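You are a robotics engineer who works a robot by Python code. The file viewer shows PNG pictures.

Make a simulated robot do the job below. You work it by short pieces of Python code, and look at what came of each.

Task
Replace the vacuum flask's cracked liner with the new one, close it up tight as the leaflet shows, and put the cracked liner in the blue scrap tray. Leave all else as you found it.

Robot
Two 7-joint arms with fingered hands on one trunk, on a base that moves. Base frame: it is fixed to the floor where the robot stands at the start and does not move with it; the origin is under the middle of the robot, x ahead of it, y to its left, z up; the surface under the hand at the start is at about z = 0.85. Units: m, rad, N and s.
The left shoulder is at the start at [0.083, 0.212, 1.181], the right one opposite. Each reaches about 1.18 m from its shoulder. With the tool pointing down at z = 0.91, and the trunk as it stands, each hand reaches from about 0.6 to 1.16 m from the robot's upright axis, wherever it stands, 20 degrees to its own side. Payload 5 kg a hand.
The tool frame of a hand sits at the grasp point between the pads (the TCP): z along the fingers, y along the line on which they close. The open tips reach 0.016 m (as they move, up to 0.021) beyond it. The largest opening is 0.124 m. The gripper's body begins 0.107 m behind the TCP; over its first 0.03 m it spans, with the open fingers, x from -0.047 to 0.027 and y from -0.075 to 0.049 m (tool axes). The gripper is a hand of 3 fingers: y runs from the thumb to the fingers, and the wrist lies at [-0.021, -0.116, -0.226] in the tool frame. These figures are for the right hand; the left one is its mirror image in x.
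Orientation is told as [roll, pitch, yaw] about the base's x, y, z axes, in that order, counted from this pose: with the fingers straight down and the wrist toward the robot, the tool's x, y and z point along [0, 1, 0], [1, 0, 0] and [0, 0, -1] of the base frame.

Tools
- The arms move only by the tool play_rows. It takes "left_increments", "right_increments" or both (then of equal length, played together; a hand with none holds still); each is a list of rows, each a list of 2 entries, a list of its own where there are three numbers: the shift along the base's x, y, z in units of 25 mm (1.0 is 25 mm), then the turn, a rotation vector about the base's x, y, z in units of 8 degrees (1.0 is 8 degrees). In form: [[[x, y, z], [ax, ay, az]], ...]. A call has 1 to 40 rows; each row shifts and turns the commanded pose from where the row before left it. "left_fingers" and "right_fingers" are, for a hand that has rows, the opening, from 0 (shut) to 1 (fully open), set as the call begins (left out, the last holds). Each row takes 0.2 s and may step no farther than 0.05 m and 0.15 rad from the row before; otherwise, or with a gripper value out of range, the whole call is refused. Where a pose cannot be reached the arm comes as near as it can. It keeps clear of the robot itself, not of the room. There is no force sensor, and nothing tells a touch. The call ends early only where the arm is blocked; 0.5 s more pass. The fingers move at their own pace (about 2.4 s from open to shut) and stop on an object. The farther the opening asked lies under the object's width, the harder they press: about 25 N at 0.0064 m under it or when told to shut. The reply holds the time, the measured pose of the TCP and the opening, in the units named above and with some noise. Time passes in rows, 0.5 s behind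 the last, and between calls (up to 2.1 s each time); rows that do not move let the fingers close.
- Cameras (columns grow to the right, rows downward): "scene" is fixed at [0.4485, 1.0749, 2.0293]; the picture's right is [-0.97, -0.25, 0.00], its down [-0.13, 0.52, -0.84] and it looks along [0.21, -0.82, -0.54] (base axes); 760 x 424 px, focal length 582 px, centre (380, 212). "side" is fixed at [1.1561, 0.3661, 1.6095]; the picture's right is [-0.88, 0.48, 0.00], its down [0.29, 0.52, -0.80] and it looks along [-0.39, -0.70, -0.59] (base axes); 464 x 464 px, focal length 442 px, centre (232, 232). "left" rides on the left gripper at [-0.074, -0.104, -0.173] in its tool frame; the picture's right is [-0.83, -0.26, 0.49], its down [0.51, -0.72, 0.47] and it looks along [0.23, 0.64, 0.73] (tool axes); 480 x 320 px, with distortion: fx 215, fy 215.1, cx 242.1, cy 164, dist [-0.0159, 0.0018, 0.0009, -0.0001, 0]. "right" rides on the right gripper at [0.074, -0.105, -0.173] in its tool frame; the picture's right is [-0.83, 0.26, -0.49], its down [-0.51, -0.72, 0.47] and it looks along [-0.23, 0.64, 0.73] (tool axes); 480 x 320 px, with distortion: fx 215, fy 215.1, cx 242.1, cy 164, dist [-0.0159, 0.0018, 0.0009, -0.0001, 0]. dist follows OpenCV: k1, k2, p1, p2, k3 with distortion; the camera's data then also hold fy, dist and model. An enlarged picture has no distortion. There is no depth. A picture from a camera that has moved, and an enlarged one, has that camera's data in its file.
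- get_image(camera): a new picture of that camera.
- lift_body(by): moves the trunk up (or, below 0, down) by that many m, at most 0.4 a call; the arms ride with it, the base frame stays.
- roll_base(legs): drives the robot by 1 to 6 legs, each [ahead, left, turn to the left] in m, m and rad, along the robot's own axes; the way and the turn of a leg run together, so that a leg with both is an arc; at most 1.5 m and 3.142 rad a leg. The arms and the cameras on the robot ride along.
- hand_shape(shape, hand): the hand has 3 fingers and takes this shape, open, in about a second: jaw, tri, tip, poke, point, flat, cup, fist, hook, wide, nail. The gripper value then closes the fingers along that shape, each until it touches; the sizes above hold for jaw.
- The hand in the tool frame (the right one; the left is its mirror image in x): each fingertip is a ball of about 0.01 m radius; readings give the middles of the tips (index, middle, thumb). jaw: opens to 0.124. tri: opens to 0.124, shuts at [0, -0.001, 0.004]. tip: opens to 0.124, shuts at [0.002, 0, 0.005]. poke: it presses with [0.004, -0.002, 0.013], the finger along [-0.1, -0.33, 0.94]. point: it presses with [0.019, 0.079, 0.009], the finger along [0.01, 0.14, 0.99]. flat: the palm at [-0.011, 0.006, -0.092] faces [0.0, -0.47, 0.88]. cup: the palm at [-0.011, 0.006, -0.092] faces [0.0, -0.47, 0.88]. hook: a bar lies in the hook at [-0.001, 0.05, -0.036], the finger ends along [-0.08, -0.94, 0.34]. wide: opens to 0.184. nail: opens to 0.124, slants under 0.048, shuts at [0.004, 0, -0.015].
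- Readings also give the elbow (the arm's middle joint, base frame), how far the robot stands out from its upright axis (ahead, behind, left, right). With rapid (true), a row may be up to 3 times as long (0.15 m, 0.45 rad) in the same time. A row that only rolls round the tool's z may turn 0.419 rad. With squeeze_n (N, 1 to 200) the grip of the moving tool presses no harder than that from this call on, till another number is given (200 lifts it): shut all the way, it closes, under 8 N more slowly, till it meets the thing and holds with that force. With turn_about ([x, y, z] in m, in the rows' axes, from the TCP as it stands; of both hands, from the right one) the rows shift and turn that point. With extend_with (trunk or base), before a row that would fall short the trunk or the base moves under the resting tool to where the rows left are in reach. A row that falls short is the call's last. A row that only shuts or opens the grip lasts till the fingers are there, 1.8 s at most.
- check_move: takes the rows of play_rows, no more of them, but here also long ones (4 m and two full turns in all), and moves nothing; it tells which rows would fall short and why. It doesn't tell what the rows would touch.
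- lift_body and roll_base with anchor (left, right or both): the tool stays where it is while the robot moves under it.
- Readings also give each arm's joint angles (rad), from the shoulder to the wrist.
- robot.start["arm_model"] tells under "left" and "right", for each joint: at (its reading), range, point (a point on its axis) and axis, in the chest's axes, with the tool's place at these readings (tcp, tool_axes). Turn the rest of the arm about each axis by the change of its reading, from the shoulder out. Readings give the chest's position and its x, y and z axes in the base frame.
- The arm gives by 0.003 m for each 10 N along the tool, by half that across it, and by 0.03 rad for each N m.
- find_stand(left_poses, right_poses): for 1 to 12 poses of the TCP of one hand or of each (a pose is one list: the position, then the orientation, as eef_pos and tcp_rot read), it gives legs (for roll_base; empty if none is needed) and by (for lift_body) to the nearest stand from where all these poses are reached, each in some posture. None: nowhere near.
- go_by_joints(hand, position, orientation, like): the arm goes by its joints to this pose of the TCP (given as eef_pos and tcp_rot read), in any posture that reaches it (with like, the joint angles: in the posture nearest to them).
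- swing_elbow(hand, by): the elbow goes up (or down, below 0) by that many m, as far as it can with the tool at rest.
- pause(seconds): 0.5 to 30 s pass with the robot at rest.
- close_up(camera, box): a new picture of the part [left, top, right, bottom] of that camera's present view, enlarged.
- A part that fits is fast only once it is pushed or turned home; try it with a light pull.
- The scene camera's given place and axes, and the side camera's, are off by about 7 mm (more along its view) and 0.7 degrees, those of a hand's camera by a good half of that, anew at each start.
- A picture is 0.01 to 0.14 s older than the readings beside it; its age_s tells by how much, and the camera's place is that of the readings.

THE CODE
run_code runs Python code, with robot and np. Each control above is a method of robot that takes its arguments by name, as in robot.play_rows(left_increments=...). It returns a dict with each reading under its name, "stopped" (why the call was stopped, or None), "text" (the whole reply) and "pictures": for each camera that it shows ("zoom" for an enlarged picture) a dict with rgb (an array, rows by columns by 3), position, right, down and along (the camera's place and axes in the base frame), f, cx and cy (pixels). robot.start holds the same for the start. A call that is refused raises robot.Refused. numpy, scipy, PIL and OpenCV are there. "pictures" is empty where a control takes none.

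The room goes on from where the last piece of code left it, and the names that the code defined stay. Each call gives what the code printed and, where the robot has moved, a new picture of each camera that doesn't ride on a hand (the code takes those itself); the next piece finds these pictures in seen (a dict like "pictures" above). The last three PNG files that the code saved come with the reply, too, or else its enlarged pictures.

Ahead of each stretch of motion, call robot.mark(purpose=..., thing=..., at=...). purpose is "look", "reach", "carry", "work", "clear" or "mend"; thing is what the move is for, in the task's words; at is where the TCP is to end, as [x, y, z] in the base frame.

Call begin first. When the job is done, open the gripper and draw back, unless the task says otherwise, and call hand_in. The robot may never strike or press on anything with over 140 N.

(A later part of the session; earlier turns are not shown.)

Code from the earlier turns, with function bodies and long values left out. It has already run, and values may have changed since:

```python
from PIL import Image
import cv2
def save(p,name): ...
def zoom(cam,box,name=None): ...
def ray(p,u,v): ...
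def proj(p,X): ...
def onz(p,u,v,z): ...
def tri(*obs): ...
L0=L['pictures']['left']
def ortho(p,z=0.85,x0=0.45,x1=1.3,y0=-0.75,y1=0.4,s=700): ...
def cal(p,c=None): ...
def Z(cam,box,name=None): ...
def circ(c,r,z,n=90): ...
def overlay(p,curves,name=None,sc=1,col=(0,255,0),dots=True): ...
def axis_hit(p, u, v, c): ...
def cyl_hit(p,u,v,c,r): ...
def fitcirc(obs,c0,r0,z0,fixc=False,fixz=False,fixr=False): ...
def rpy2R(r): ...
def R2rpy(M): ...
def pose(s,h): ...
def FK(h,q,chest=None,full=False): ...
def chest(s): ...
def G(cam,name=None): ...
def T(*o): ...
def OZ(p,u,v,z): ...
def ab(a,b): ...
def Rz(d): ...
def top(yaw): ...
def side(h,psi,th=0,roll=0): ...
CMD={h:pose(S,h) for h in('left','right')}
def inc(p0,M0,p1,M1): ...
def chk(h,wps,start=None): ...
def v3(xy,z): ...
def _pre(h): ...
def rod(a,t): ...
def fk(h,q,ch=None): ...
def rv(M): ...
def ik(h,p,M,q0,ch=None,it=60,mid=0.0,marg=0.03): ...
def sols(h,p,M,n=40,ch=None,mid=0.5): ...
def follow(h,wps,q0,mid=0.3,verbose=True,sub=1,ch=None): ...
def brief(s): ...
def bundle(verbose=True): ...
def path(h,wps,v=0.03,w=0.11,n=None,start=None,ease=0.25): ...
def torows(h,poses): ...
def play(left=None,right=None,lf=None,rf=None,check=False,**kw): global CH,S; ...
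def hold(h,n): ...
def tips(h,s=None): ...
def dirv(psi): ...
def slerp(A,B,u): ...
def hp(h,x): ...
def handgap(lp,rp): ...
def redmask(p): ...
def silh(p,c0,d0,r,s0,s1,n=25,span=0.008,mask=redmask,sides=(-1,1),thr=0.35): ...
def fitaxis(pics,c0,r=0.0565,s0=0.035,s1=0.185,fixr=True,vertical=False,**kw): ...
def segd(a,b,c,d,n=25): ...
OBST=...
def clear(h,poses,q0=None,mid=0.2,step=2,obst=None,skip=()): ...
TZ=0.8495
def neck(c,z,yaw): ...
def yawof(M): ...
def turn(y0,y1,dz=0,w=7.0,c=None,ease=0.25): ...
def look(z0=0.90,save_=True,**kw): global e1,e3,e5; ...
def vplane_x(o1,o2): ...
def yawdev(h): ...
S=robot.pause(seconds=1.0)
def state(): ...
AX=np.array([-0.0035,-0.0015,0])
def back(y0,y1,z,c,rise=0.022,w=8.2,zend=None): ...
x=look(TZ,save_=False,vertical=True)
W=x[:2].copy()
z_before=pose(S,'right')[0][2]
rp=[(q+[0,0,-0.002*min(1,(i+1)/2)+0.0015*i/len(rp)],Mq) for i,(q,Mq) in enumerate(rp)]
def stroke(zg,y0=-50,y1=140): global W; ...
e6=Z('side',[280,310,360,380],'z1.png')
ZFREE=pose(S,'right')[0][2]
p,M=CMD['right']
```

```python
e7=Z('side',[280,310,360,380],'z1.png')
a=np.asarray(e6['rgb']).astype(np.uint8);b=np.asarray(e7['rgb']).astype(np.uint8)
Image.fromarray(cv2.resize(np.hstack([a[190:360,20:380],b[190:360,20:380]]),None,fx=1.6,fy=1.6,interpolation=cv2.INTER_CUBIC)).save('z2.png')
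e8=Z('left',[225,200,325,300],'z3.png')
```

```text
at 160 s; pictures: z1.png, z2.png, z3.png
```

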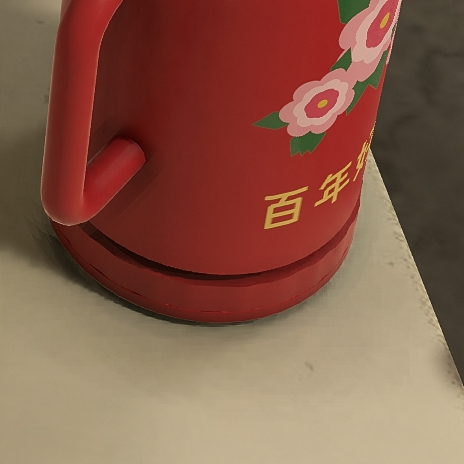

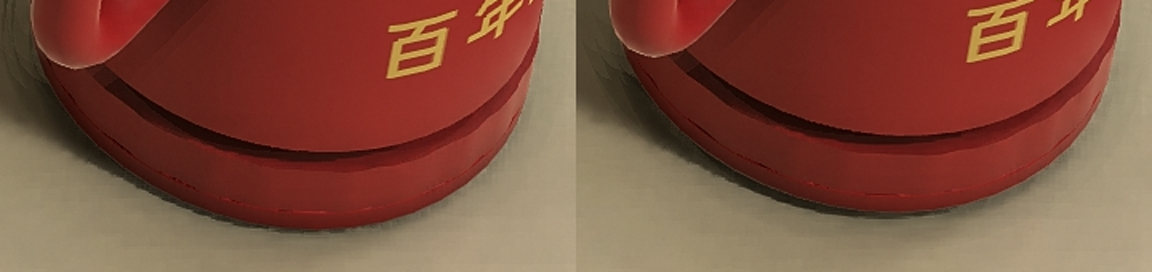

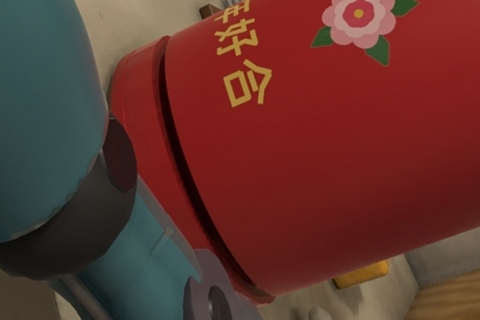

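```python
stroke(1.0405)
e6=Z('side',[280,310,360,380])
ZFREE=pose(S,'right')[0][2]
p,M=CMD['right']
play(right=path('right',[(v3(p,ZFREE+0.007),M)],n=3));state()
e7=Z('side',[280,310,360,380])
a=np.asarray(e6['rgb']).astype(np.uint8);b=np.asarray(e7['rgb']).astype(np.uint8)
Image.fromarray(cv2.resize(np.hstack([a[190:360,20:380],b[190:360,20:380]]),None,fx=1.6,fy=1.6,interpolation=cv2.INTER_CUBIC)).save('z1.png')
e2=Z('scene',[350,300,450,370],'z2.png');e8=Z('left',[225,200,325,300],'z3.png')
```

```text
t 161.0 stopped None
left [ 0.5953 -0.0194  0.9055] [-90.1   4.   54.8] open 0.1407 q [0.468, 0.26, -0.738, 2.325, -0.99, -0.998, 2.546] el [0.0705, 0.3101, 0.7055]
right [ 0.6976 -0.0975  1.0437] [ -0.1   0.1 139.9] open 0.1111 q [2.258, 0.634, -1.583, 1.491, 2.321, -1.637, -1.534] el [0.4884, -0.4637, 1.233]
chest [0.0658, -0.0007, 1.185] [0.5225, -0.0002, 0.8526] base [-0.0024, -0.0, 0.003]
["right joints allow a turn about the tool's z of: [4.712, -1.571]"]
right dev mm [-1.8 -0.4  3.2] deg [ 0.  -0.2 -0.1] tips [[0.0096, 0.0615, 0.0055], [-0.0155, 0.0607, 0.0051], [0.0008, -0.0648, 0.0041]]
t 162.5 stopped None
left [ 0.5958 -0.0192  0.9053] [-90.1   4.   54.8] open 0.1407 q [0.468, 0.26, -0.738, 2.325, -0.99, -0.998, 2.546] el [0.0705, 0.3101, 0.7055]
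right [ 0.7002 -0.0952  1.0405] [ -0.3  -0.2 139.9] open 0.1376 q [2.255, 0.632, -1.583, 1.489, 2.323, -1.635, -1.538] el [0.4892, -0.4673, 1.2278]
chest [0.0668, 0.0002, 1.1852] [0.5231, 0.0, 0.8523] base [-0.0024, -0.0, 0.003]
["right joints allow a turn about the tool's z of: [4.712, -1.571]"]
right dev mm [0.8 1.9 0. ] deg [ 0.3 -0.1 -0.1] tips [[0.0073, 0.0785, -0.0005], [-0.0158, 0.0796, 0.002], [-0.0003, -0.0797, -0.0021]]
axis at z=0.850: [ 0.7013 -0.0941] tilt deg [-0.  0.] r 0.0565 {('side', -1): (16, -0.56), ('side', 1): (25, -0.2), ('scene', -1): (18, -0.34), ('scene', 1): (22, -0.49), ('left', -1): (21, -0.02), ('left', 1): (16, 0.58)}
t 168.6 stopped None
left [ 0.5956 -0.0192  0.9046] [-90.1   4.   54.8] open 0.1407 q [0.469, 0.26, -0.738, 2.327, -0.988, -1.0, 2.541] el [0.0683, 0.3106, 0.7069]
right [ 0.7054 -0.093   1.0402] [ -0.1   0.2 -50. ] open 0.1383 q [2.616, 0.529, -1.95, 1.962, 1.41, -1.702, 2.21] el [0.469, -0.4247, 1.3643]
chest [0.0673, 0.0008, 1.1849] [0.5243, 0.0001, 0.8515] base [-0.0024, -0.0, 0.003]
["right joints allow a turn about the tool's z of: [1.396, -4.887]"]
right dev mm [ 0.4  0.  -1.3] deg [0.1 0.2 0. ] tips [[0.0073, 0.0785, -0.0005], [-0.0158, 0.0796, 0.002], [0.0005, -0.0793, -0.0009]]
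t 170.7 stopped None
left [ 0.5956 -0.0193  0.9046] [-90.1   4.   54.8] open 0.1407 q [0.469, 0.26, -0.738, 2.327, -0.988, -1.0, 2.541] el [0.0683, 0.3106, 0.7069]
right [ 0.705  -0.0929  1.0397] [ -0.1   0.2 -50. ] open 0.1029 q [2.616, 0.529, -1.95, 1.962, 1.41, -1.702, 2.211] el [0.469, -0.4247, 1.3643]
chest [0.0672, 0.0007, 1.1849] [0.5243, 0.0, 0.8515] base [-0.0024, -0.0, 0.003]
["right joints allow a turn about the tool's z of: [1.396, -4.887]"]
right dev mm [ 0.   0.1 -1.8] deg [0.1 0.2 0. ] tips [[0.008, 0.0604, 0.004], [-0.016, 0.0632, 0.0046], [-0.0003, -0.0643, 0.0028]]
dev -0.22 0.04 L [[-0.0082, 0.0794, -0.0013], [0.0166, 0.0798, 0.0018], [-0.0004, -0.0802, -0.0014]] R [[0.008, 0.0604, 0.004], [-0.016, 0.0632, 0.0046], [-0.0003, -0.0643, 0.0028]]
t 176.6 stopped None
left [ 0.595  -0.0196  0.9057] [-90.2   3.8  54.8] open 0.1407 q [0.468, 0.26, -0.738, 2.325, -0.99, -0.998, 2.545] el [0.0718, 0.3146, 0.7047]
right [ 0.6971 -0.0956  1.0423] [ -0.2  -0.2 140. ] open 0.1032 q [2.253, 0.632, -1.578, 1.489, 2.325, -1.637, -1.534] el [0.4881, -0.4638, 1.2277]
chest [0.0658, 0.0001, 1.1855] [0.5228, 0.0, 0.8525] base [-0.0024, -0.0, 0.003]
["right joints allow a turn about the tool's z of: [4.712, -1.571]"]
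right dev mm [-0.8  0.2  1.6] deg [ 0.3 -0.  -0. ] tips [[0.008, 0.0604, 0.004], [-0.0148, 0.0624, 0.0051], [0.0007, -0.0637, 0.0031]]
dev -0.16 -0.03 L [[-0.0082, 0.0794, -0.0013], [0.0166, 0.0798, 0.0018], [-0.0004, -0.0802, -0.0014]] R [[0.008, 0.0604, 0.004], [-0.0148, 0.0624, 0.0051], [0.0007, -0.0637, 0.0031]]
rise 0.0025999999999999357
t 177.6 stopped None
left [ 0.5954 -0.0191  0.9057] [-90.1   4.   54.8] open 0.1407 q [0.468, 0.26, -0.738, 2.325, -0.99, -0.998, 2.545] el [0.0684, 0.3093, 0.7044]
right [ 0.6985 -0.097   1.0464] [  0.1  -0.3 140.1] open 0.1036 q [2.255, 0.63, -1.573, 1.487, 2.325, -1.648, -1.529] el [0.4898, -0.4659, 1.2304]
chest [0.0665, 0.0004, 1.1858] [0.5235, 0.0, 0.852] base [-0.0024, -0.0, 0.003]
["right joints allow a turn about the tool's z of: [4.712, -1.571]"]
right dev mm [ 0.6 -1.2 -2.9] deg [0.2 0.3 0.1] tips [[0.0091, 0.0614, 0.0053], [-0.0148, 0.0624, 0.0051], [0.0007, -0.0637, 0.0031]]
dev -0.16 0.09 L [[-0.0082, 0.0794, -0.0013], [0.0166, 0.0798, 0.0018], [-0.0004, -0.0802, -0.0014]] R [[0.0091, 0.0614, 0.0053], [-0.0148, 0.0624, 0.0051], [0.0007, -0.0637, 0.0031]]
at 178 s; pictures: scene, side, z1.png, z2.png, z3.png
```

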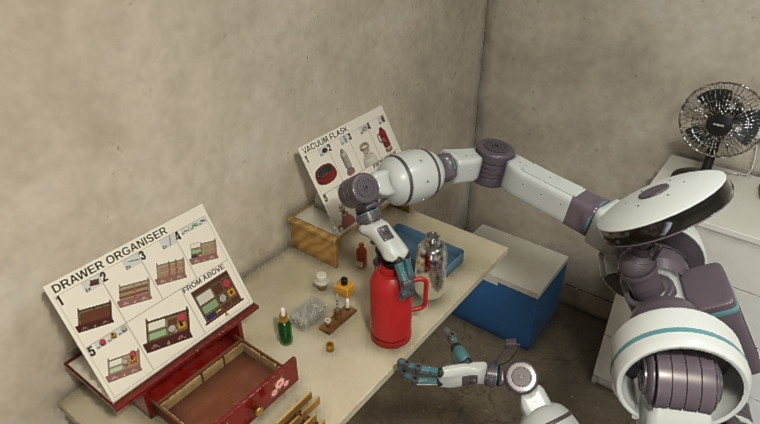

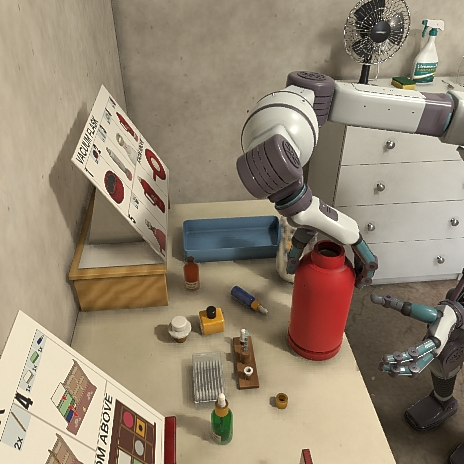

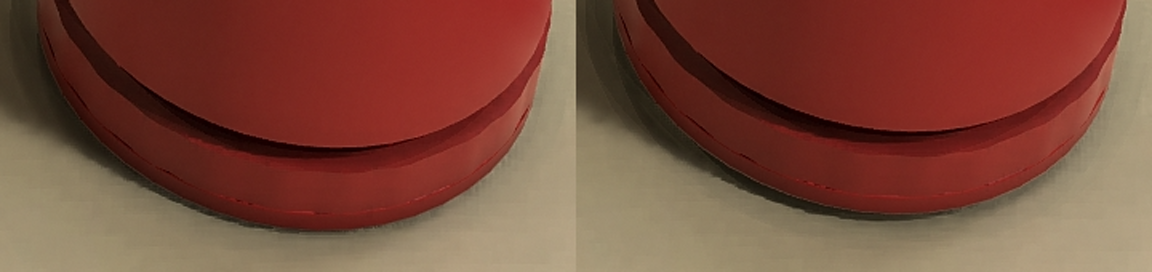

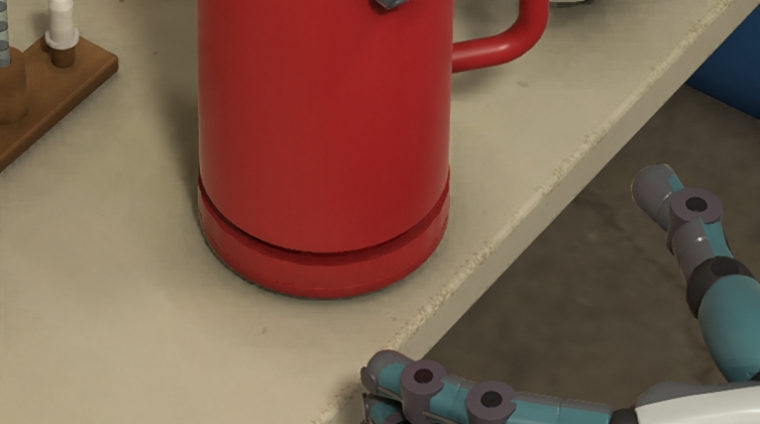

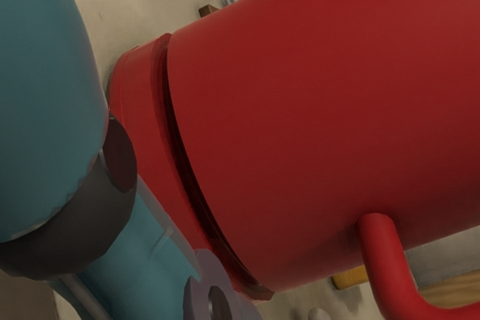

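```python
import glob,os
fs=sorted(glob.glob('*zoom*.png')+glob.glob('/workdir/runs/start0/**/*zoom*.png',recursive=True),key=lambda f:int(os.path.basename(f).split('_')[0]))
print(len(fs),fs[-3:])
im=Image.open(fs[-1]);print(im.info)
```

```text
176 ['/workdir/runs/start0/pics/311_zoom.png', '/workdir/runs/start0/pics/312_zoom.png', '/workdir/runs/start0/pics/313_zoom.png']
{}
at 178 s; pictures: none, as the robot has not moved
```

```python
sel=[f for f in fs if int(os.path.basename(f).split('_')[0])>225]
ims=[]
for f in sel:
    a=np.asarray(Image.open(f).convert('RGB'))
    if a.shape[:2]==(464,464):
        r=a[:150,100:300].astype(float).mean((0,1));t=a[400:,100:300].astype(float).mean((0,1))
        if r[0]>1.8*r[1] and t[0]<1.3*t[1] and np.abs(a[400:,:].astype(float)-np.asarray(e6['rgb'])[400:,:]).mean()<12:
            im=cv2.resize(a[250:345,130:260],None,fx=2.5,fy=2.5,interpolation=cv2.INTER_CUBIC);im=np.clip(im.astype(float)*1.6,0,255).astype(np.uint8);cv2.putText(im,os.path.basename(f)[:3],(5,20),0,0.6,(255,255,255));ims.append(im)
print(len(ims))
while len(ims)%4: ims.append(ims[0]*0)
Image.fromarray(np.vstack([np.hstack(ims[i:i+4]) for i in range(0,len(ims),4)])).save('z1.png')
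```

```text
11
at 178 s; pictures: z1.png
```

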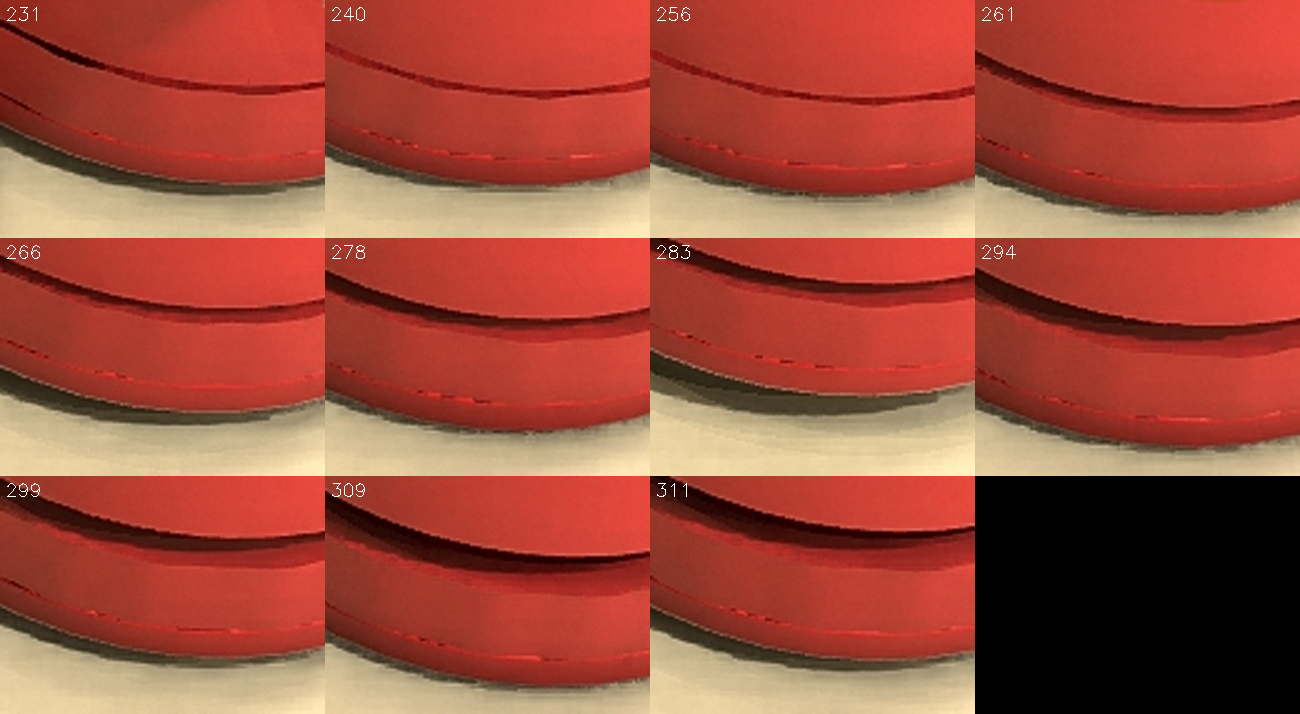

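```python
def test_lift():
    global e6,e7,ZFREE
    e6=Z('side',[280,310,360,380])
    ZFREE=pose(S,'right')[0][2]
    p,M=CMD['right']
    play(right=path('right',[(v3(p,ZFREE+0.007),M)],n=3));state()
    e7=Z('side',[280,310,360,380])
    ims=[np.clip(cv2.resize(np.asarray(e['rgb']).astype(np.uint8)[230:345,130:260],None,fx=2.5,fy=2.5,interpolation=cv2.INTER_CUBIC).astype(float)*1.6,0,255).astype(np.uint8) for e in(e6,e7)]
    Image.fromarray(np.hstack(ims)).save('z1.png')
    Z('scene',[350,300,450,370],'z2.png');Z('left',[225,200,325,300],'z3.png')
stroke(1.042,-55,150)
test_lift()
```

```text
t 178.7 stopped None
left [ 0.5951 -0.0188  0.9056] [-90.2   3.9  54.7] open 0.1407 q [0.468, 0.26, -0.738, 2.325, -0.99, -0.998, 2.546] el [0.0684, 0.3093, 0.7044]
right [ 0.6982 -0.0949  1.0428] [  0.1  -0.2 140.1] open 0.1042 q [2.25, 0.63, -1.571, 1.487, 2.32, -1.644, -1.531] el [0.4857, -0.4677, 1.2284]
chest [0.0662, 0.0007, 1.1859] [0.5232, 0.0002, 0.8522] base [-0.0024, -0.0, 0.003]
["right joints allow a turn about the tool's z of: [4.712, -1.571]"]
right dev mm [0.3 0.9 0.8] deg [0.1 0.2 0.1] tips [[0.0091, 0.0614, 0.0053], [-0.0148, 0.0624, 0.0051], [-0.0009, -0.0641, 0.0027]]
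t 180.8 stopped None
left [ 0.5951 -0.0191  0.9056] [-90.    4.   54.8] open 0.1407 q [0.468, 0.26, -0.738, 2.325, -0.99, -0.998, 2.545] el [0.0684, 0.3093, 0.7044]
right [ 0.6974 -0.0968  1.0402] [  0.1  -0.3 140.1] open 0.1338 q [2.248, 0.632, -1.573, 1.489, 2.32, -1.644, -1.532] el [0.4892, -0.4642, 1.2243]
chest [0.0662, 0.0004, 1.1859] [0.5232, 0.0, 0.8522] base [-0.0024, -0.0, 0.003]
["right joints allow a turn about the tool's z of: [4.712, -1.571]"]
right dev mm [-0.5 -1.  -1.8] deg [0.2 0.3 0.1] tips [[0.0084, 0.0768, 0.0007], [-0.0151, 0.0779, 0.0007], [-0.0003, -0.0794, -0.0026]]
axis at z=0.850: [ 0.7015 -0.0908] tilt deg [-0.  0.] r 0.0565 {('side', -1): (25, -0.2), ('side', 1): (24, 0.13), ('scene', -1): (14, -0.46), ('scene', 1): (25, -0.44), ('left', -1): (14, 0.18), ('left', 1): (25, 0.62)}
t 186.6 stopped None
left [ 0.5952 -0.0191  0.9054] [-90.    4.   54.8] open 0.1407 q [0.466, 0.26, -0.738, 2.323, -0.991, -0.998, 2.546] el [0.0716, 0.3138, 0.7095]
right [ 0.7037 -0.0903  1.0415] [  0.2   0.2 -55. ] open 0.1337 q [2.63, 0.497, -1.974, 1.936, 1.456, -1.716, 2.288] el [0.4675, -0.4099, 1.3742]
chest [0.0663, 0.0004, 1.1863] [0.5229, 0.0, 0.8524] base [-0.0024, -0.0, 0.003]
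["right joints allow a turn about the tool's z of: [1.222, -4.887]"]
right dev mm [-1.6 -0.2 -1.5] deg [ 0.2 -0.  -0. ] tips [[0.0084, 0.0768, 0.0007], [-0.0151, 0.0779, 0.0007], [-0.0003, -0.0794, -0.0026]]
t 188.1 stopped None
left [ 0.5952 -0.0193  0.9055] [-90.    4.   54.8] open 0.1407 q [0.466, 0.26, -0.738, 2.323, -0.991, -0.997, 2.546] el [0.0716, 0.3138, 0.7095]
right [ 0.7057 -0.09    1.0418] [  0.1  -0.1 -54.9] open 0.1106 q [2.63, 0.497, -1.976, 1.936, 1.452, -1.716, 2.286] el [0.4675, -0.4099, 1.3742]
chest [0.0661, 0.0011, 1.1866] [0.5228, -0.0002, 0.8524] base [-0.0024, -0.0, 0.003]
["right joints allow a turn about the tool's z of: [1.222, -4.887]"]
right dev mm [ 0.4  0.1 -1.2] deg [ 0.  -0.1  0.1] tips [[0.0082, 0.0647, 0.0065], [-0.015, 0.0612, 0.0046], [-0.0001, -0.0692, 0.0028]]
dev -0.17 0.05 L [[-0.0082, 0.0794, -0.0013], [0.0166, 0.0798, 0.0018], [-0.0004, -0.0802, -0.0014]] R [[0.0082, 0.0647, 0.0065], [-0.015, 0.0612, 0.0046], [-0.0001, -0.0692, 0.0028]]
t 194.6 stopped None
left [ 0.5942 -0.019   0.9051] [-90.2   3.8  54.8] open 0.1407 q [0.466, 0.26, -0.738, 2.325, -0.99, -0.997, 2.545] el [0.0716, 0.3105, 0.7061]
right [ 0.6983 -0.0929  1.0414] [ -0.1  -0.5 149.9] open 0.1095 q [2.248, 0.583, -1.576, 1.445, 2.321, -1.74, -1.67] el [0.501, -0.4446, 1.2281]
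chest [0.0656, 0.0014, 1.1863] [0.5227, 0.0001, 0.8525] base [-0.0024, -0.0, 0.003]
["right joints allow a turn about the tool's z of: [4.887, -1.396]"]
right dev mm [-0.2  0.2 -0.8] deg [ 0.3  0.3 -0.1] tips [[0.008, 0.0626, 0.0067], [-0.0164, 0.0609, 0.0047], [0.0008, -0.064, 0.0038]]
dev -0.21 -0.06 L [[-0.0082, 0.0794, -0.0013], [0.0166, 0.0798, 0.0018], [-0.0004, -0.0802, -0.0014]] R [[0.008, 0.0626, 0.0067], [-0.0164, 0.0609, 0.0047], [0.0008, -0.064, 0.0038]]
rise -0.00039999999999995595
t 195.7 stopped None
left [ 0.5946 -0.0191  0.9051] [-90.2   3.8  54.8] open 0.1407 q [0.466, 0.26, -0.738, 2.325, -0.99, -0.997, 2.545] el [0.0716, 0.3105, 0.7061]
right [ 0.6982 -0.0914  1.046 ] [  0.   -0.2 150. ] open 0.1096 q [2.253, 0.585, -1.573, 1.45, 2.32, -1.744, -1.662] el [0.4979, -0.4436, 1.2278]
chest [0.0661, 0.0013, 1.1862] [0.5232, 0.0, 0.8522] base [-0.0024, -0.0, 0.003]
["right joints allow a turn about the tool's z of: [4.887, -1.396]"]
right dev mm [-0.3  1.7 -2.4] deg [0.1 0.1 0. ] tips [[0.0095, 0.0629, 0.0063], [-0.0164, 0.0609, 0.0047], [0.0008, -0.064, 0.0038]]
dev -0.21 0.0 L [[-0.0082, 0.0794, -0.0013], [0.0166, 0.0798, 0.0018], [-0.0004, -0.0802, -0.0014]] R [[0.0095, 0.0629, 0.0063], [-0.0164, 0.0609, 0.0047], [0.0008, -0.064, 0.0038]]
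at 196 s; pictures: scene, side, z1.png, z2.png, z3.png
```

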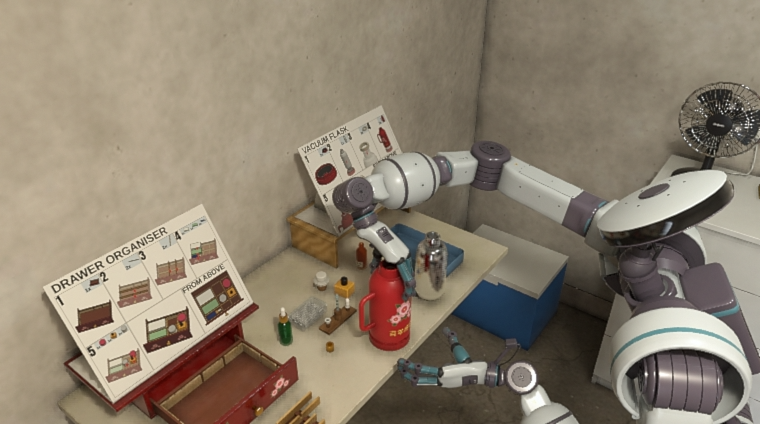

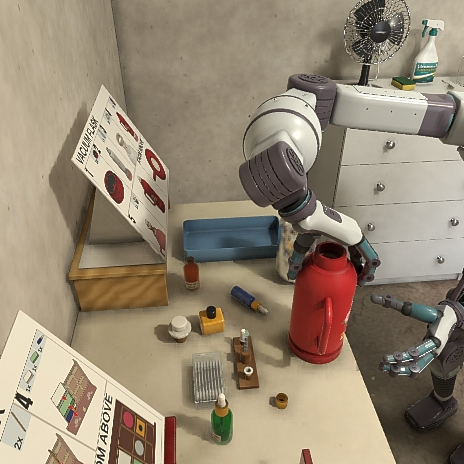

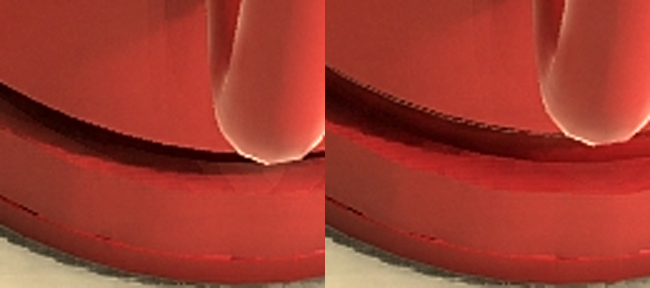

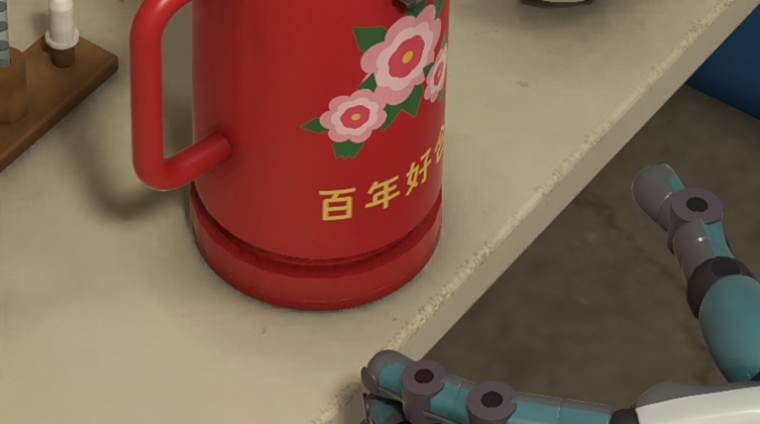

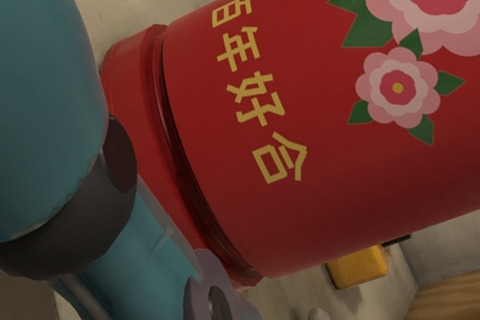

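```python
x=look(0.8835,save_=False,s0=0.01) if False else None
e1=Z('side',[270,190,410,390]);e5=Z('scene',[330,220,460,365]);e3=Z('left',[120,60,480,320])
x=fitaxis([e1,e5,e3],v3(W,0.8835),s0=0.01,s1=0.15)
xb=fitaxis([e7,Z('scene',[350,300,450,370]),Z('left',[200,180,340,320])],v3(W,TZ),r=0.0572,s0=0.007,s1=0.018,vertical=True)
p,M=pose(S,'right');ctop=v3(x[:2]+x[2:4]*(p[2]-.8835),p[2]);print(ctop,'in tool',M.T@(ctop-p))
p,M=CMD['right'];c0=(p+M@AX)[:2];print(c0)
rp=path('right',[neck(c0,1.07,150),neck(c0,1.17,125),neck(c0,1.28,95)],v=0.016,w=0.08)
play(right=rp,check=True)
```

```text
axis at z=0.883: [ 0.7025 -0.0899] tilt deg [-0.31  0.83] r 0.0565 {('side', -1): (20, -0.55), ('side', 1): (25, 0.03), ('scene', -1): (8, -1.14), ('scene', 1): (21, -0.37), ('left', -1): (21, 0.04), ('left', 1): (11, 0.85)}
axis at z=0.850: [ 0.7031 -0.088 ] tilt deg [-0.  0.] r 0.0572 {('side', -1): (25, -0.12), ('side', 1): (16, 0.54), ('scene', -1): (25, 0.3), ('scene', 1): (25, -0.2), ('left', 1): (25, 1.0), ('left', -1): (13, 0.57)}
[ 0.7016 -0.0875  1.046 ] in tool [-0.0051 -0.001  -0.    ]
[ 0.7015 -0.0908]
20 rows: every row is in reach
right fingertips at the last pose, as now bent (base frame): [[0.683, -0.027, 1.271], [0.708, -0.027, 1.272], [0.702, -0.153, 1.273]]
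at 196 s; pictures: scene, side, 331_zoom.png, 332_zoom.png, 333_zoom.png
```

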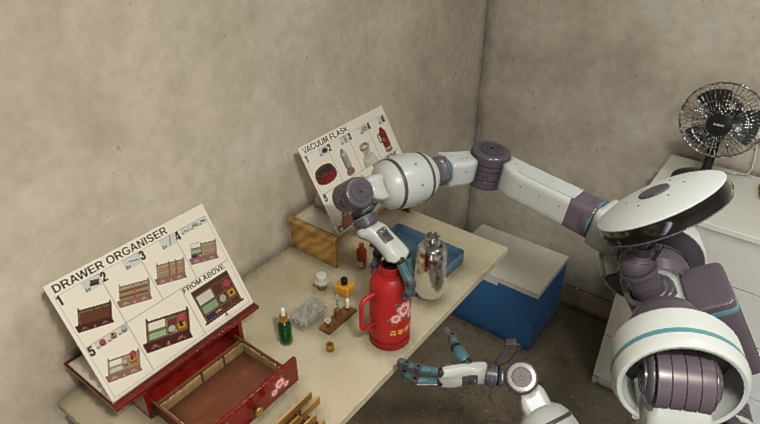

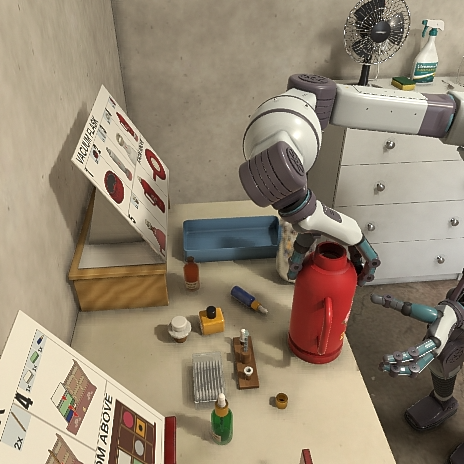

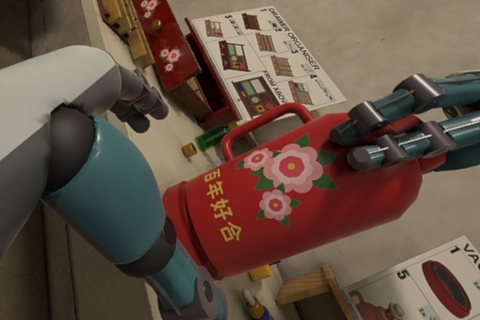

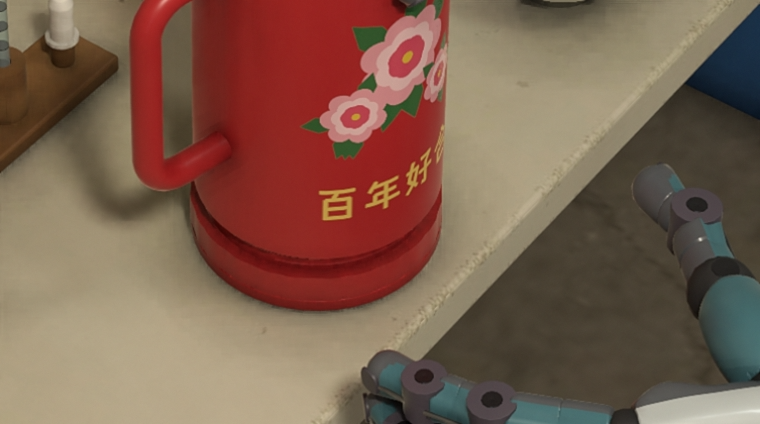

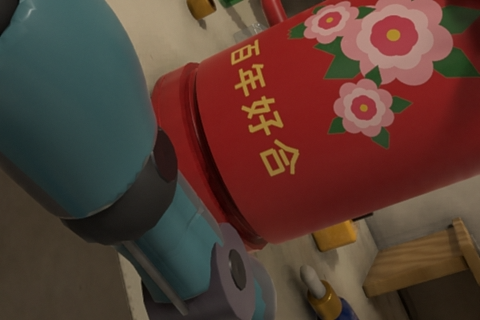

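```python
robot.mark(purpose='carry',thing="vacuum flask's shell, off the liner",at=[0.772,0.086,1.013])
cB=np.array([0.7025,-0.089])
play(right=path('right',[neck(c0,1.06,150),neck(cB,1.115,145)],v=0.012,w=0.08))
Z('side',[270,190,410,390],'z1.png');Z('scene',[330,220,460,365],'z2.png');Z('left',[120,60,480,320],'z3.png');
```

```text
t 197.8 stopped None
left [ 0.5947 -0.0191  0.9049] [-90.1   4.   54.8] open 0.1407 q [0.471, 0.258, -0.738, 2.33, -0.986, -1.002, 2.538] el [0.0707, 0.3134, 0.706]
right [ 0.6996 -0.0908  1.1126] [  0.    0.2 145. ] open 0.1098 q [2.344, 0.581, -1.56, 1.422, 2.386, -1.759, -1.562] el [0.4927, -0.4461, 1.2609]
chest [0.0676, -0.0003, 1.1829] [0.5258, 0.0, 0.8506] base [-0.0024, -0.0, 0.003]
["right joints allow a turn about the tool's z of: [4.887, -1.396]"]
right dev mm [ 0.3  0.2 -2.4] deg [-0.1 -0.2 -0. ] tips [[0.0095, 0.0629, 0.0063], [-0.0164, 0.0609, 0.0047], [0.0008, -0.064, 0.0038]]
at 198 s; pictures: scene, side, z1.png, z2.png, z3.png
```

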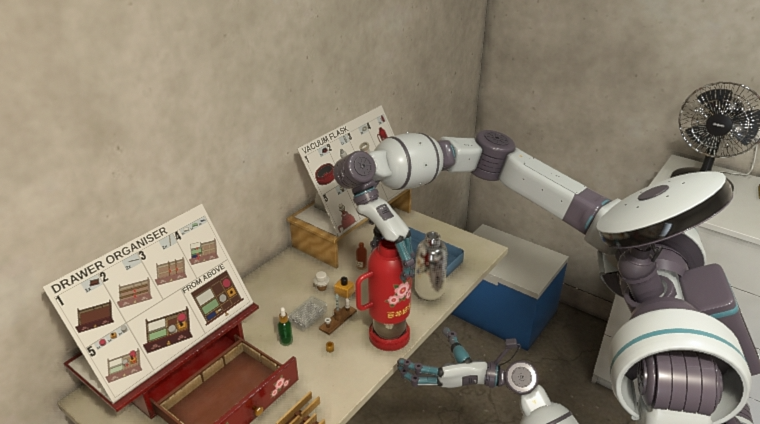

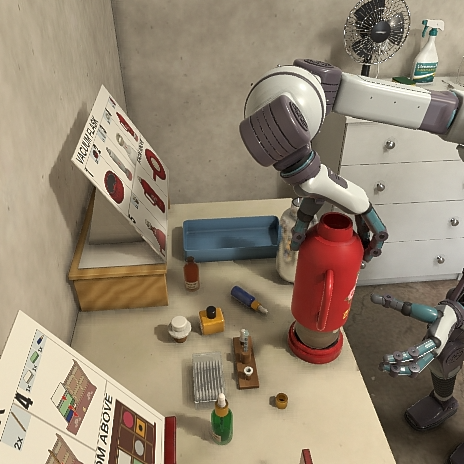

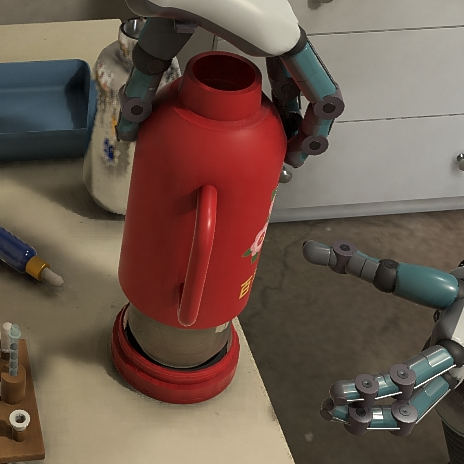

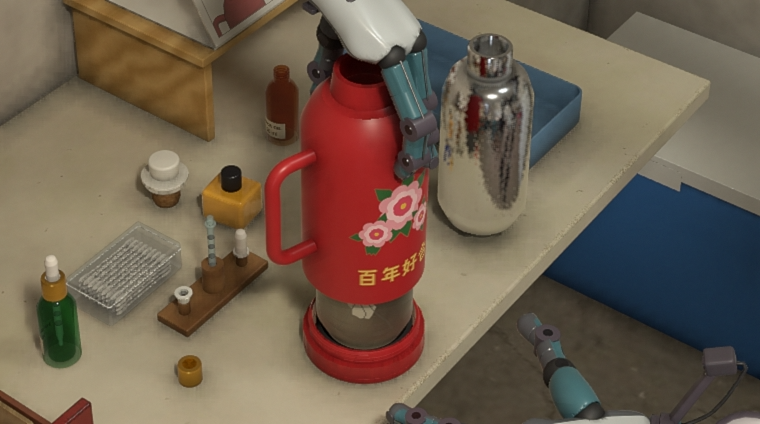

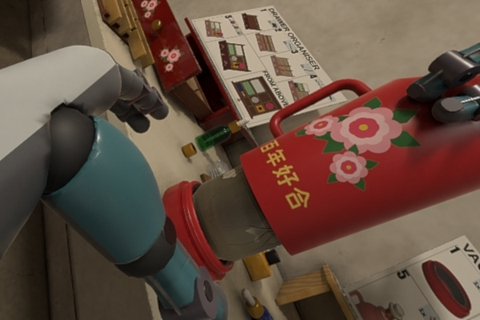

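```python
play(right=path('right',[neck(cB,1.20,122),neck(cB,1.282,98)],v=0.018,w=0.08))
i1=Z('side',[270,190,410,390],'z1.png');i2=Z('scene',[330,220,460,365],'z2.png');i3=Z('left',[180,60,480,320],'z3.png')
```

```text
t 201.0 stopped None
left [ 0.5957 -0.0192  0.905 ] [-90.1   4.   54.8] open 0.1407 q [0.473, 0.258, -0.738, 2.33, -0.984, -1.002, 2.536] el [0.0705, 0.3065, 0.7039]
right [ 0.6986 -0.0875  1.2787] [ 0.2  0.1 97.7] open 0.1098 q [2.602, 0.682, -1.58, 1.466, 2.403, -1.457, -0.815] el [0.4369, -0.487, 1.3503]
chest [0.0679, -0.0002, 1.1825] [0.5262, 0.0, 0.8503] base [-0.0024, -0.0, 0.003]
["right joints allow a turn about the tool's z of: [3.142, -1.047]"]
right dev mm [-0.2  0.5 -3.3] deg [-0.1  0.2 -0.3] tips [[0.0095, 0.0629, 0.0063], [-0.0164, 0.0609, 0.0047], [0.0008, -0.064, 0.0038]]
at 201 s; pictures: scene, side, z1.png, z2.png, z3.png
```

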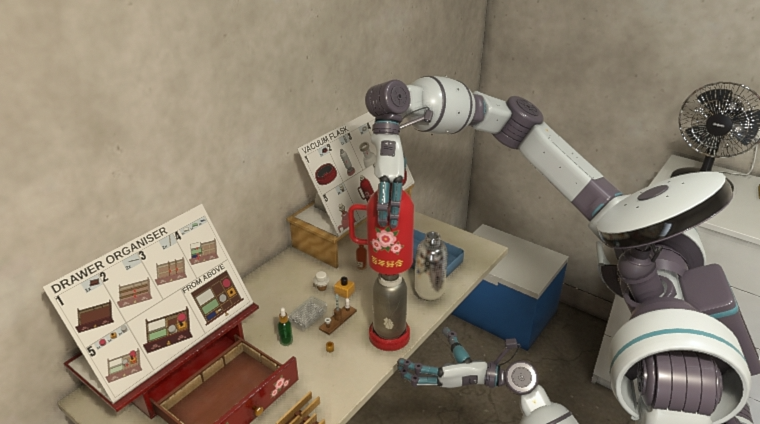

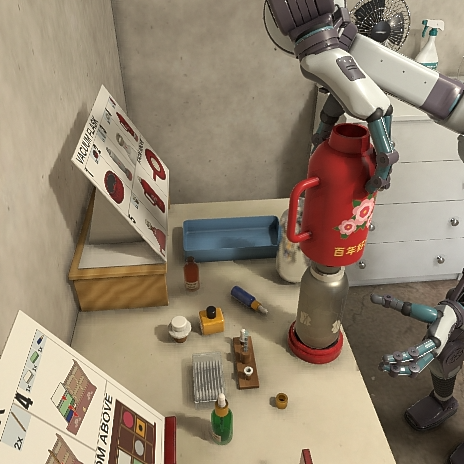

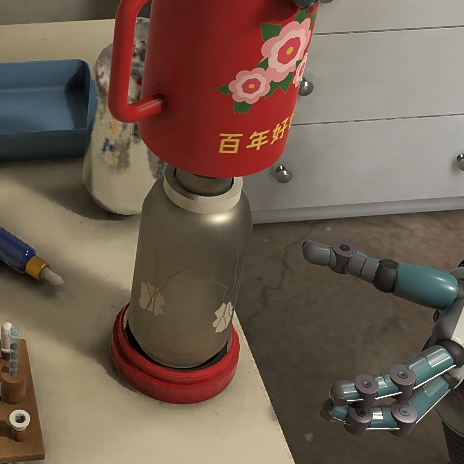

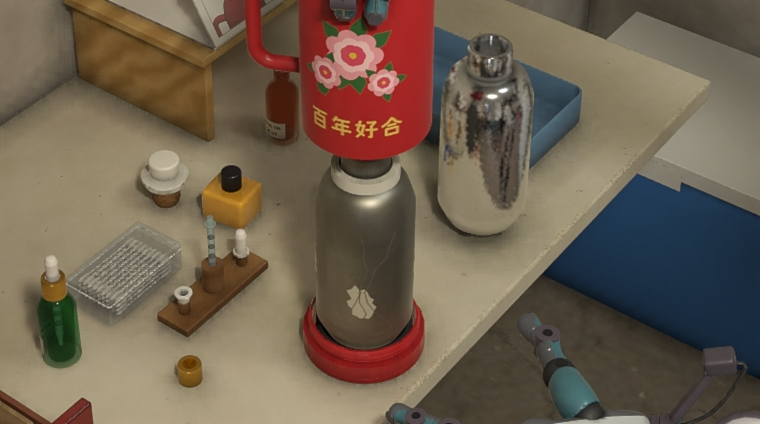

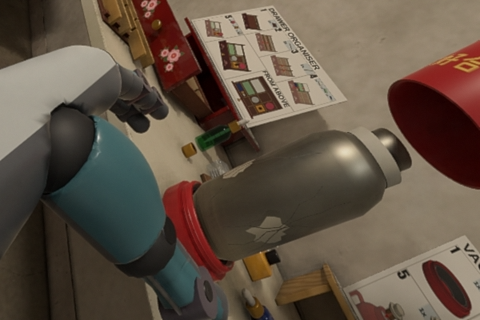

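```python
PK=np.array([0.772,0.080])
j1=Z('scene',[260,310,440,424]);j2=Z('side',[230,340,464,464])
hd=np.array([v3(PK+r*dirv(-25),TZ+0.04) for r in np.linspace(.057,.106,20)])
cs=[circ(PK,.0565,TZ),hd]
overlay(j1,cs,'z1.png');overlay(j2,cs,'z2.png');overlay(L0,cs,'z3.png',sc=2)
rp=path('right',[neck(cB+[0.035,0.085],1.275,88),neck(PK,1.19,75),neck(PK,1.025,70)],v=0.026)
play(right=rp,check=True)
OBST['flaskW']=(v3(cB,.89),v3(cB,1.045),.046)
clear('right',rp)
print(handgap([CMD['left']],rp).min())
print([(round(np.linalg.norm((p+M@AX)[:2]-cB)-.0565-.046,3),round(p[2]-.1625,3)) for p,M in rp])
```

```text
20 rows: every row is in reach
right fingertips at the last pose, as now bent (base frame): [[0.782, 0.145, 1.016], [0.805, 0.135, 1.017], [0.746, 0.023, 1.018]]
   {'newliner': (np.float64(0.015), 'fore', 19), 'flaskW': (np.float64(0.037), 'hand', 16)} maxerr 0.000 end q [ 1.99  0.46 -1.22  1.6   1.53 -1.23 -0.12] el [ 0.53 -0.39  1.13]
0.13
[(np.float64(-0.1), np.float64(1.119)), (np.float64(-0.091), np.float64(1.119)), (np.float64(-0.078), np.float64(1.119)), (np.float64(-0.059), np.float64(1.118)), (np.float64(-0.037), np.float64(1.116)), (np.float64(-0.014), np.float64(1.113)), (np.float64(0.01), np.float64(1.106)), (np.float64(0.034), np.float64(1.092)), (np.float64(0.057), np.float64(1.072)), (np.float64(0.074), np.float64(1.05)), (np.float64(0.08), np.float64(1.028)), (np.float64(0.08), np.float64(1.007)), (np.float64(0.08), np.float64(0.984)), (np.float64(0.08), np.float64(0.96)), (np.float64(0.08), np.float64(0.934)), (np.float64(0.08), np.float64(0.909)), (np.float64(0.08), np.float64(0.889)), (np.float64(0.08), np.float64(0.874)), (np.float64(0.08), np.float64(0.866)), (np.float64(0.08), np.float64(0.862))]
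at 201 s; pictures: scene, side, z1.png, z2.png, z3.png
```

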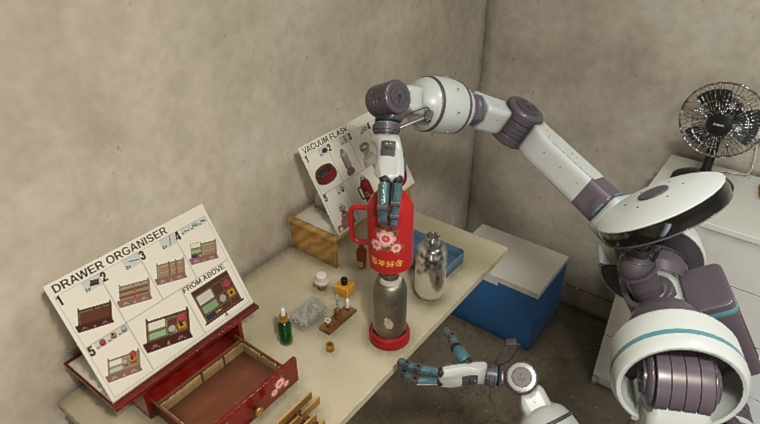

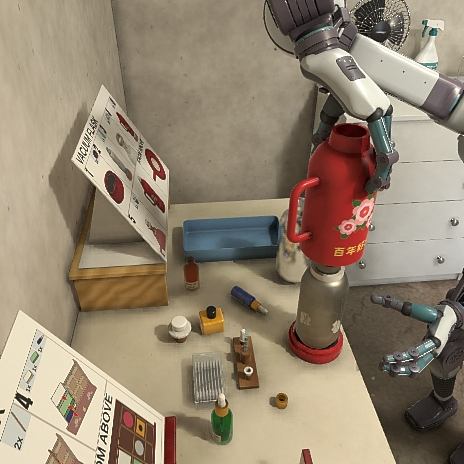

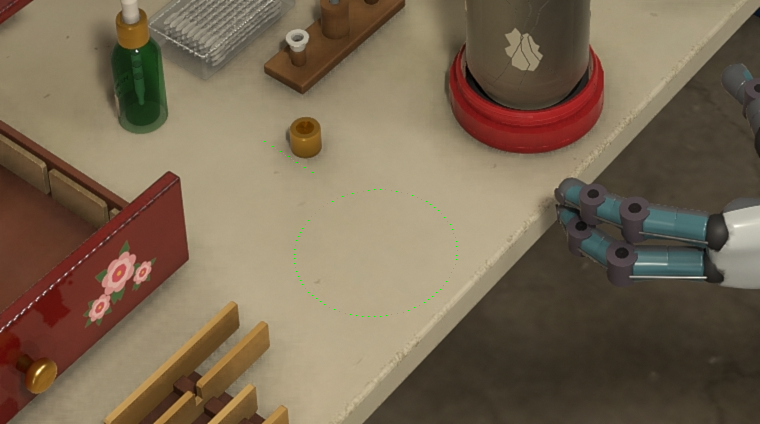

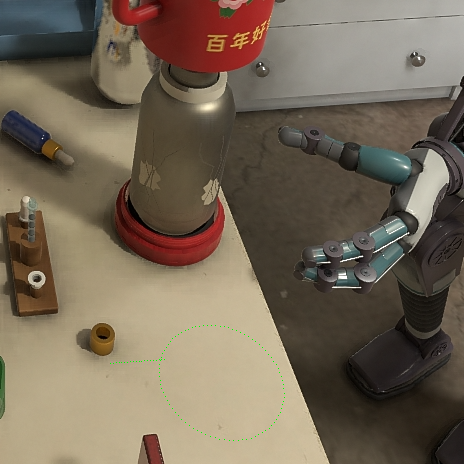

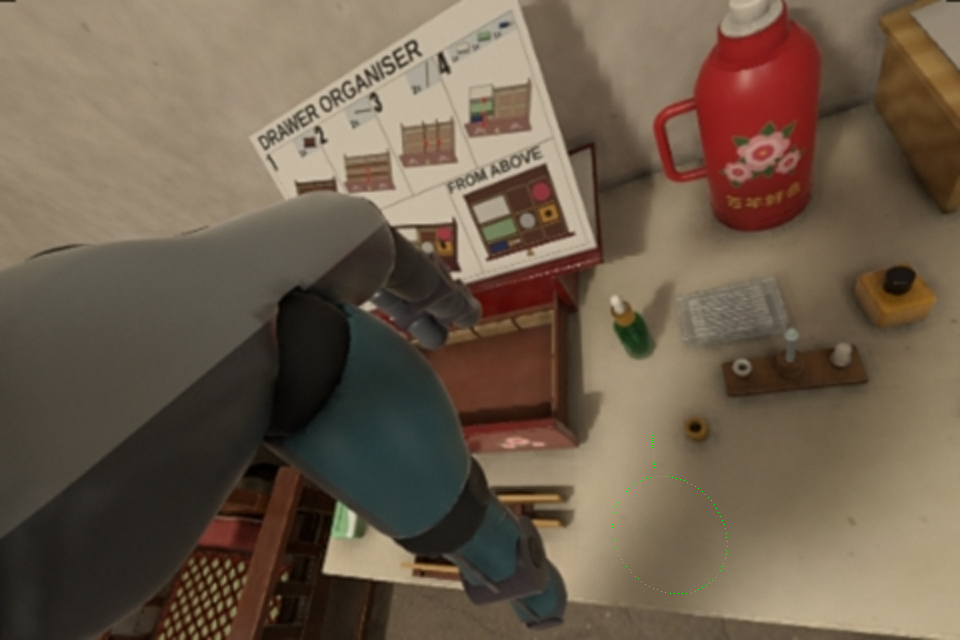

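```python
def armgap(h):
    q=np.array(S[h+'_joint angles']);_,_,pts,_=fk(h,q)
    return {n:(round(segd(pts[3]+0.4*(pts[5]-pts[3]),pts[3]+0.75*(pts[5]-pts[3]),a,b)-.078-r,3),round(min(segd(pts[3],pts[5],a,b),segd(pts[1],pts[3],a,b))-.06-r,3)) for n,(a,b,r) in OBST.items() if n in('newliner','flaskW','shell')}
rp=path('right',[neck(cB+[0.04,0.095],1.278,88),neck(PK,1.20,75),neck(PK,1.08,70)],v=0.026)
play(right=rp);print(armgap('right'))
clear('right',path('right',[neck(PK,1.012,70)]),mid=0.0)
e1=Z('side',[270,230,464,464],'z1.png');e5=Z('scene',[290,230,440,400],'z2.png')
```

```text
t 205.6 stopped None
left [ 0.5955 -0.0192  0.905 ] [-90.1   4.   54.8] open 0.1407 q [0.469, 0.258, -0.738, 2.328, -0.986, -1.0, 2.539] el [0.0732, 0.3107, 0.7058]
right [0.7704 0.0818 1.076 ] [ 0.2 -0.1 69.8] open 0.1098 q [2.517, 0.466, -1.861, 1.571, 2.072, -0.838, -0.244] el [0.4963, -0.3947, 1.3342]
chest [0.0665, 0.0006, 1.184] [0.5251, 0.0, 0.851] base [-0.0024, -0.0, 0.003]
["right joints allow a turn about the tool's z of: [3.491, -2.443]"]
right dev mm [ 1.2 -0.8 -4. ] deg [ 0.1  0.1 -0.2] tips [[0.0095, 0.0629, 0.0063], [-0.0164, 0.0609, 0.0047], [-0.0002, -0.0642, 0.0044]]
{'newliner': (np.float64(0.159), np.float64(0.177)), 'flaskW': (np.float64(0.144), np.float64(0.156))}
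   {'flaskW': (np.float64(0.037), 'hand', 2)} maxerr 0.000 end q [ 2.46  0.47 -1.91  1.6   2.01 -0.75 -0.24] el [ 0.51 -0.4   1.31]
at 206 s; pictures: scene, side, z1.png, z2.png
```

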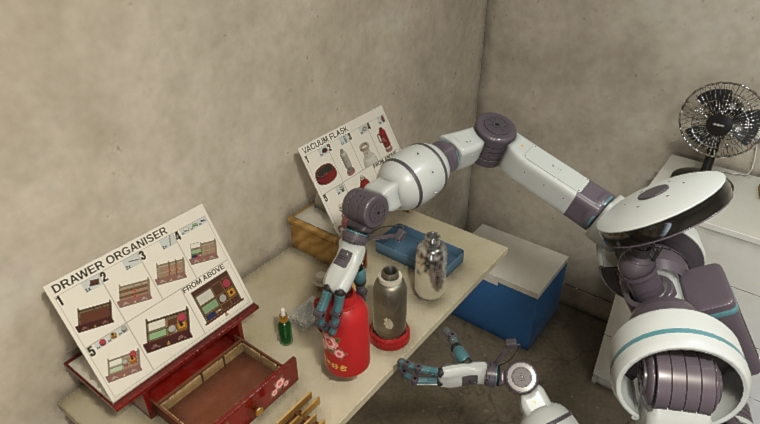

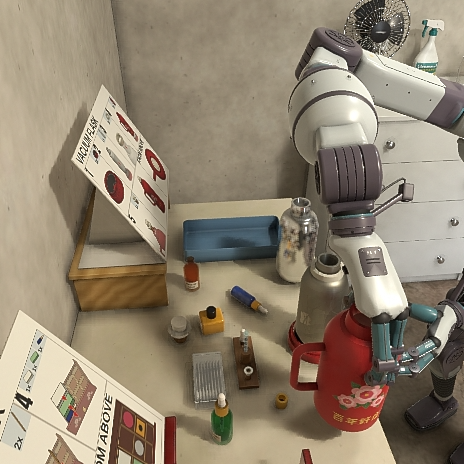

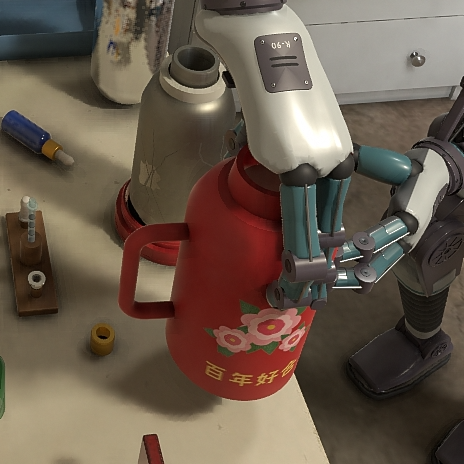

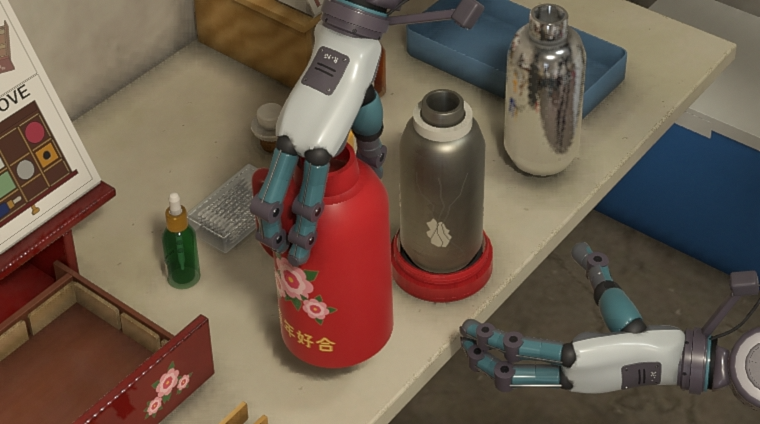

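```python
play(right=path('right',[neck(PK,1.022,70)],v=0.016)+[neck(PK,z,70) for z in(1.017,1.014,1.0125)])
e1=Z('side',[270,300,434,464],'z1.png');e5=Z('scene',[290,270,440,400],'z2.png')
```

```text
t 207.4 stopped None
left [ 0.5952 -0.0185  0.9051] [-90.1   4.   54.8] open 0.1407 q [0.459, 0.264, -0.738, 2.314, -0.998, -0.99, 2.56] el [0.0653, 0.3134, 0.7136]
right [0.7684 0.0824 1.0136] [-0.1 -0.3 69.7] open 0.11 q [2.438, 0.468, -1.906, 1.604, 1.998, -0.744, -0.232] el [0.504, -0.3965, 1.3103]
chest [0.0637, -0.0003, 1.1921] [0.5178, -0.0002, 0.8555] base [-0.0024, -0.0, 0.003]
["right joints allow a turn about the tool's z of: [3.491, -2.618]"]
right dev mm [-0.8 -0.2  1.1] deg [ 0.2 -0.2 -0.3] tips [[0.0073, 0.0627, 0.0056], [-0.0164, 0.0609, 0.0047], [0.0012, -0.0644, 0.0043]]
at 207 s; pictures: scene, side, z1.png, z2.png
```

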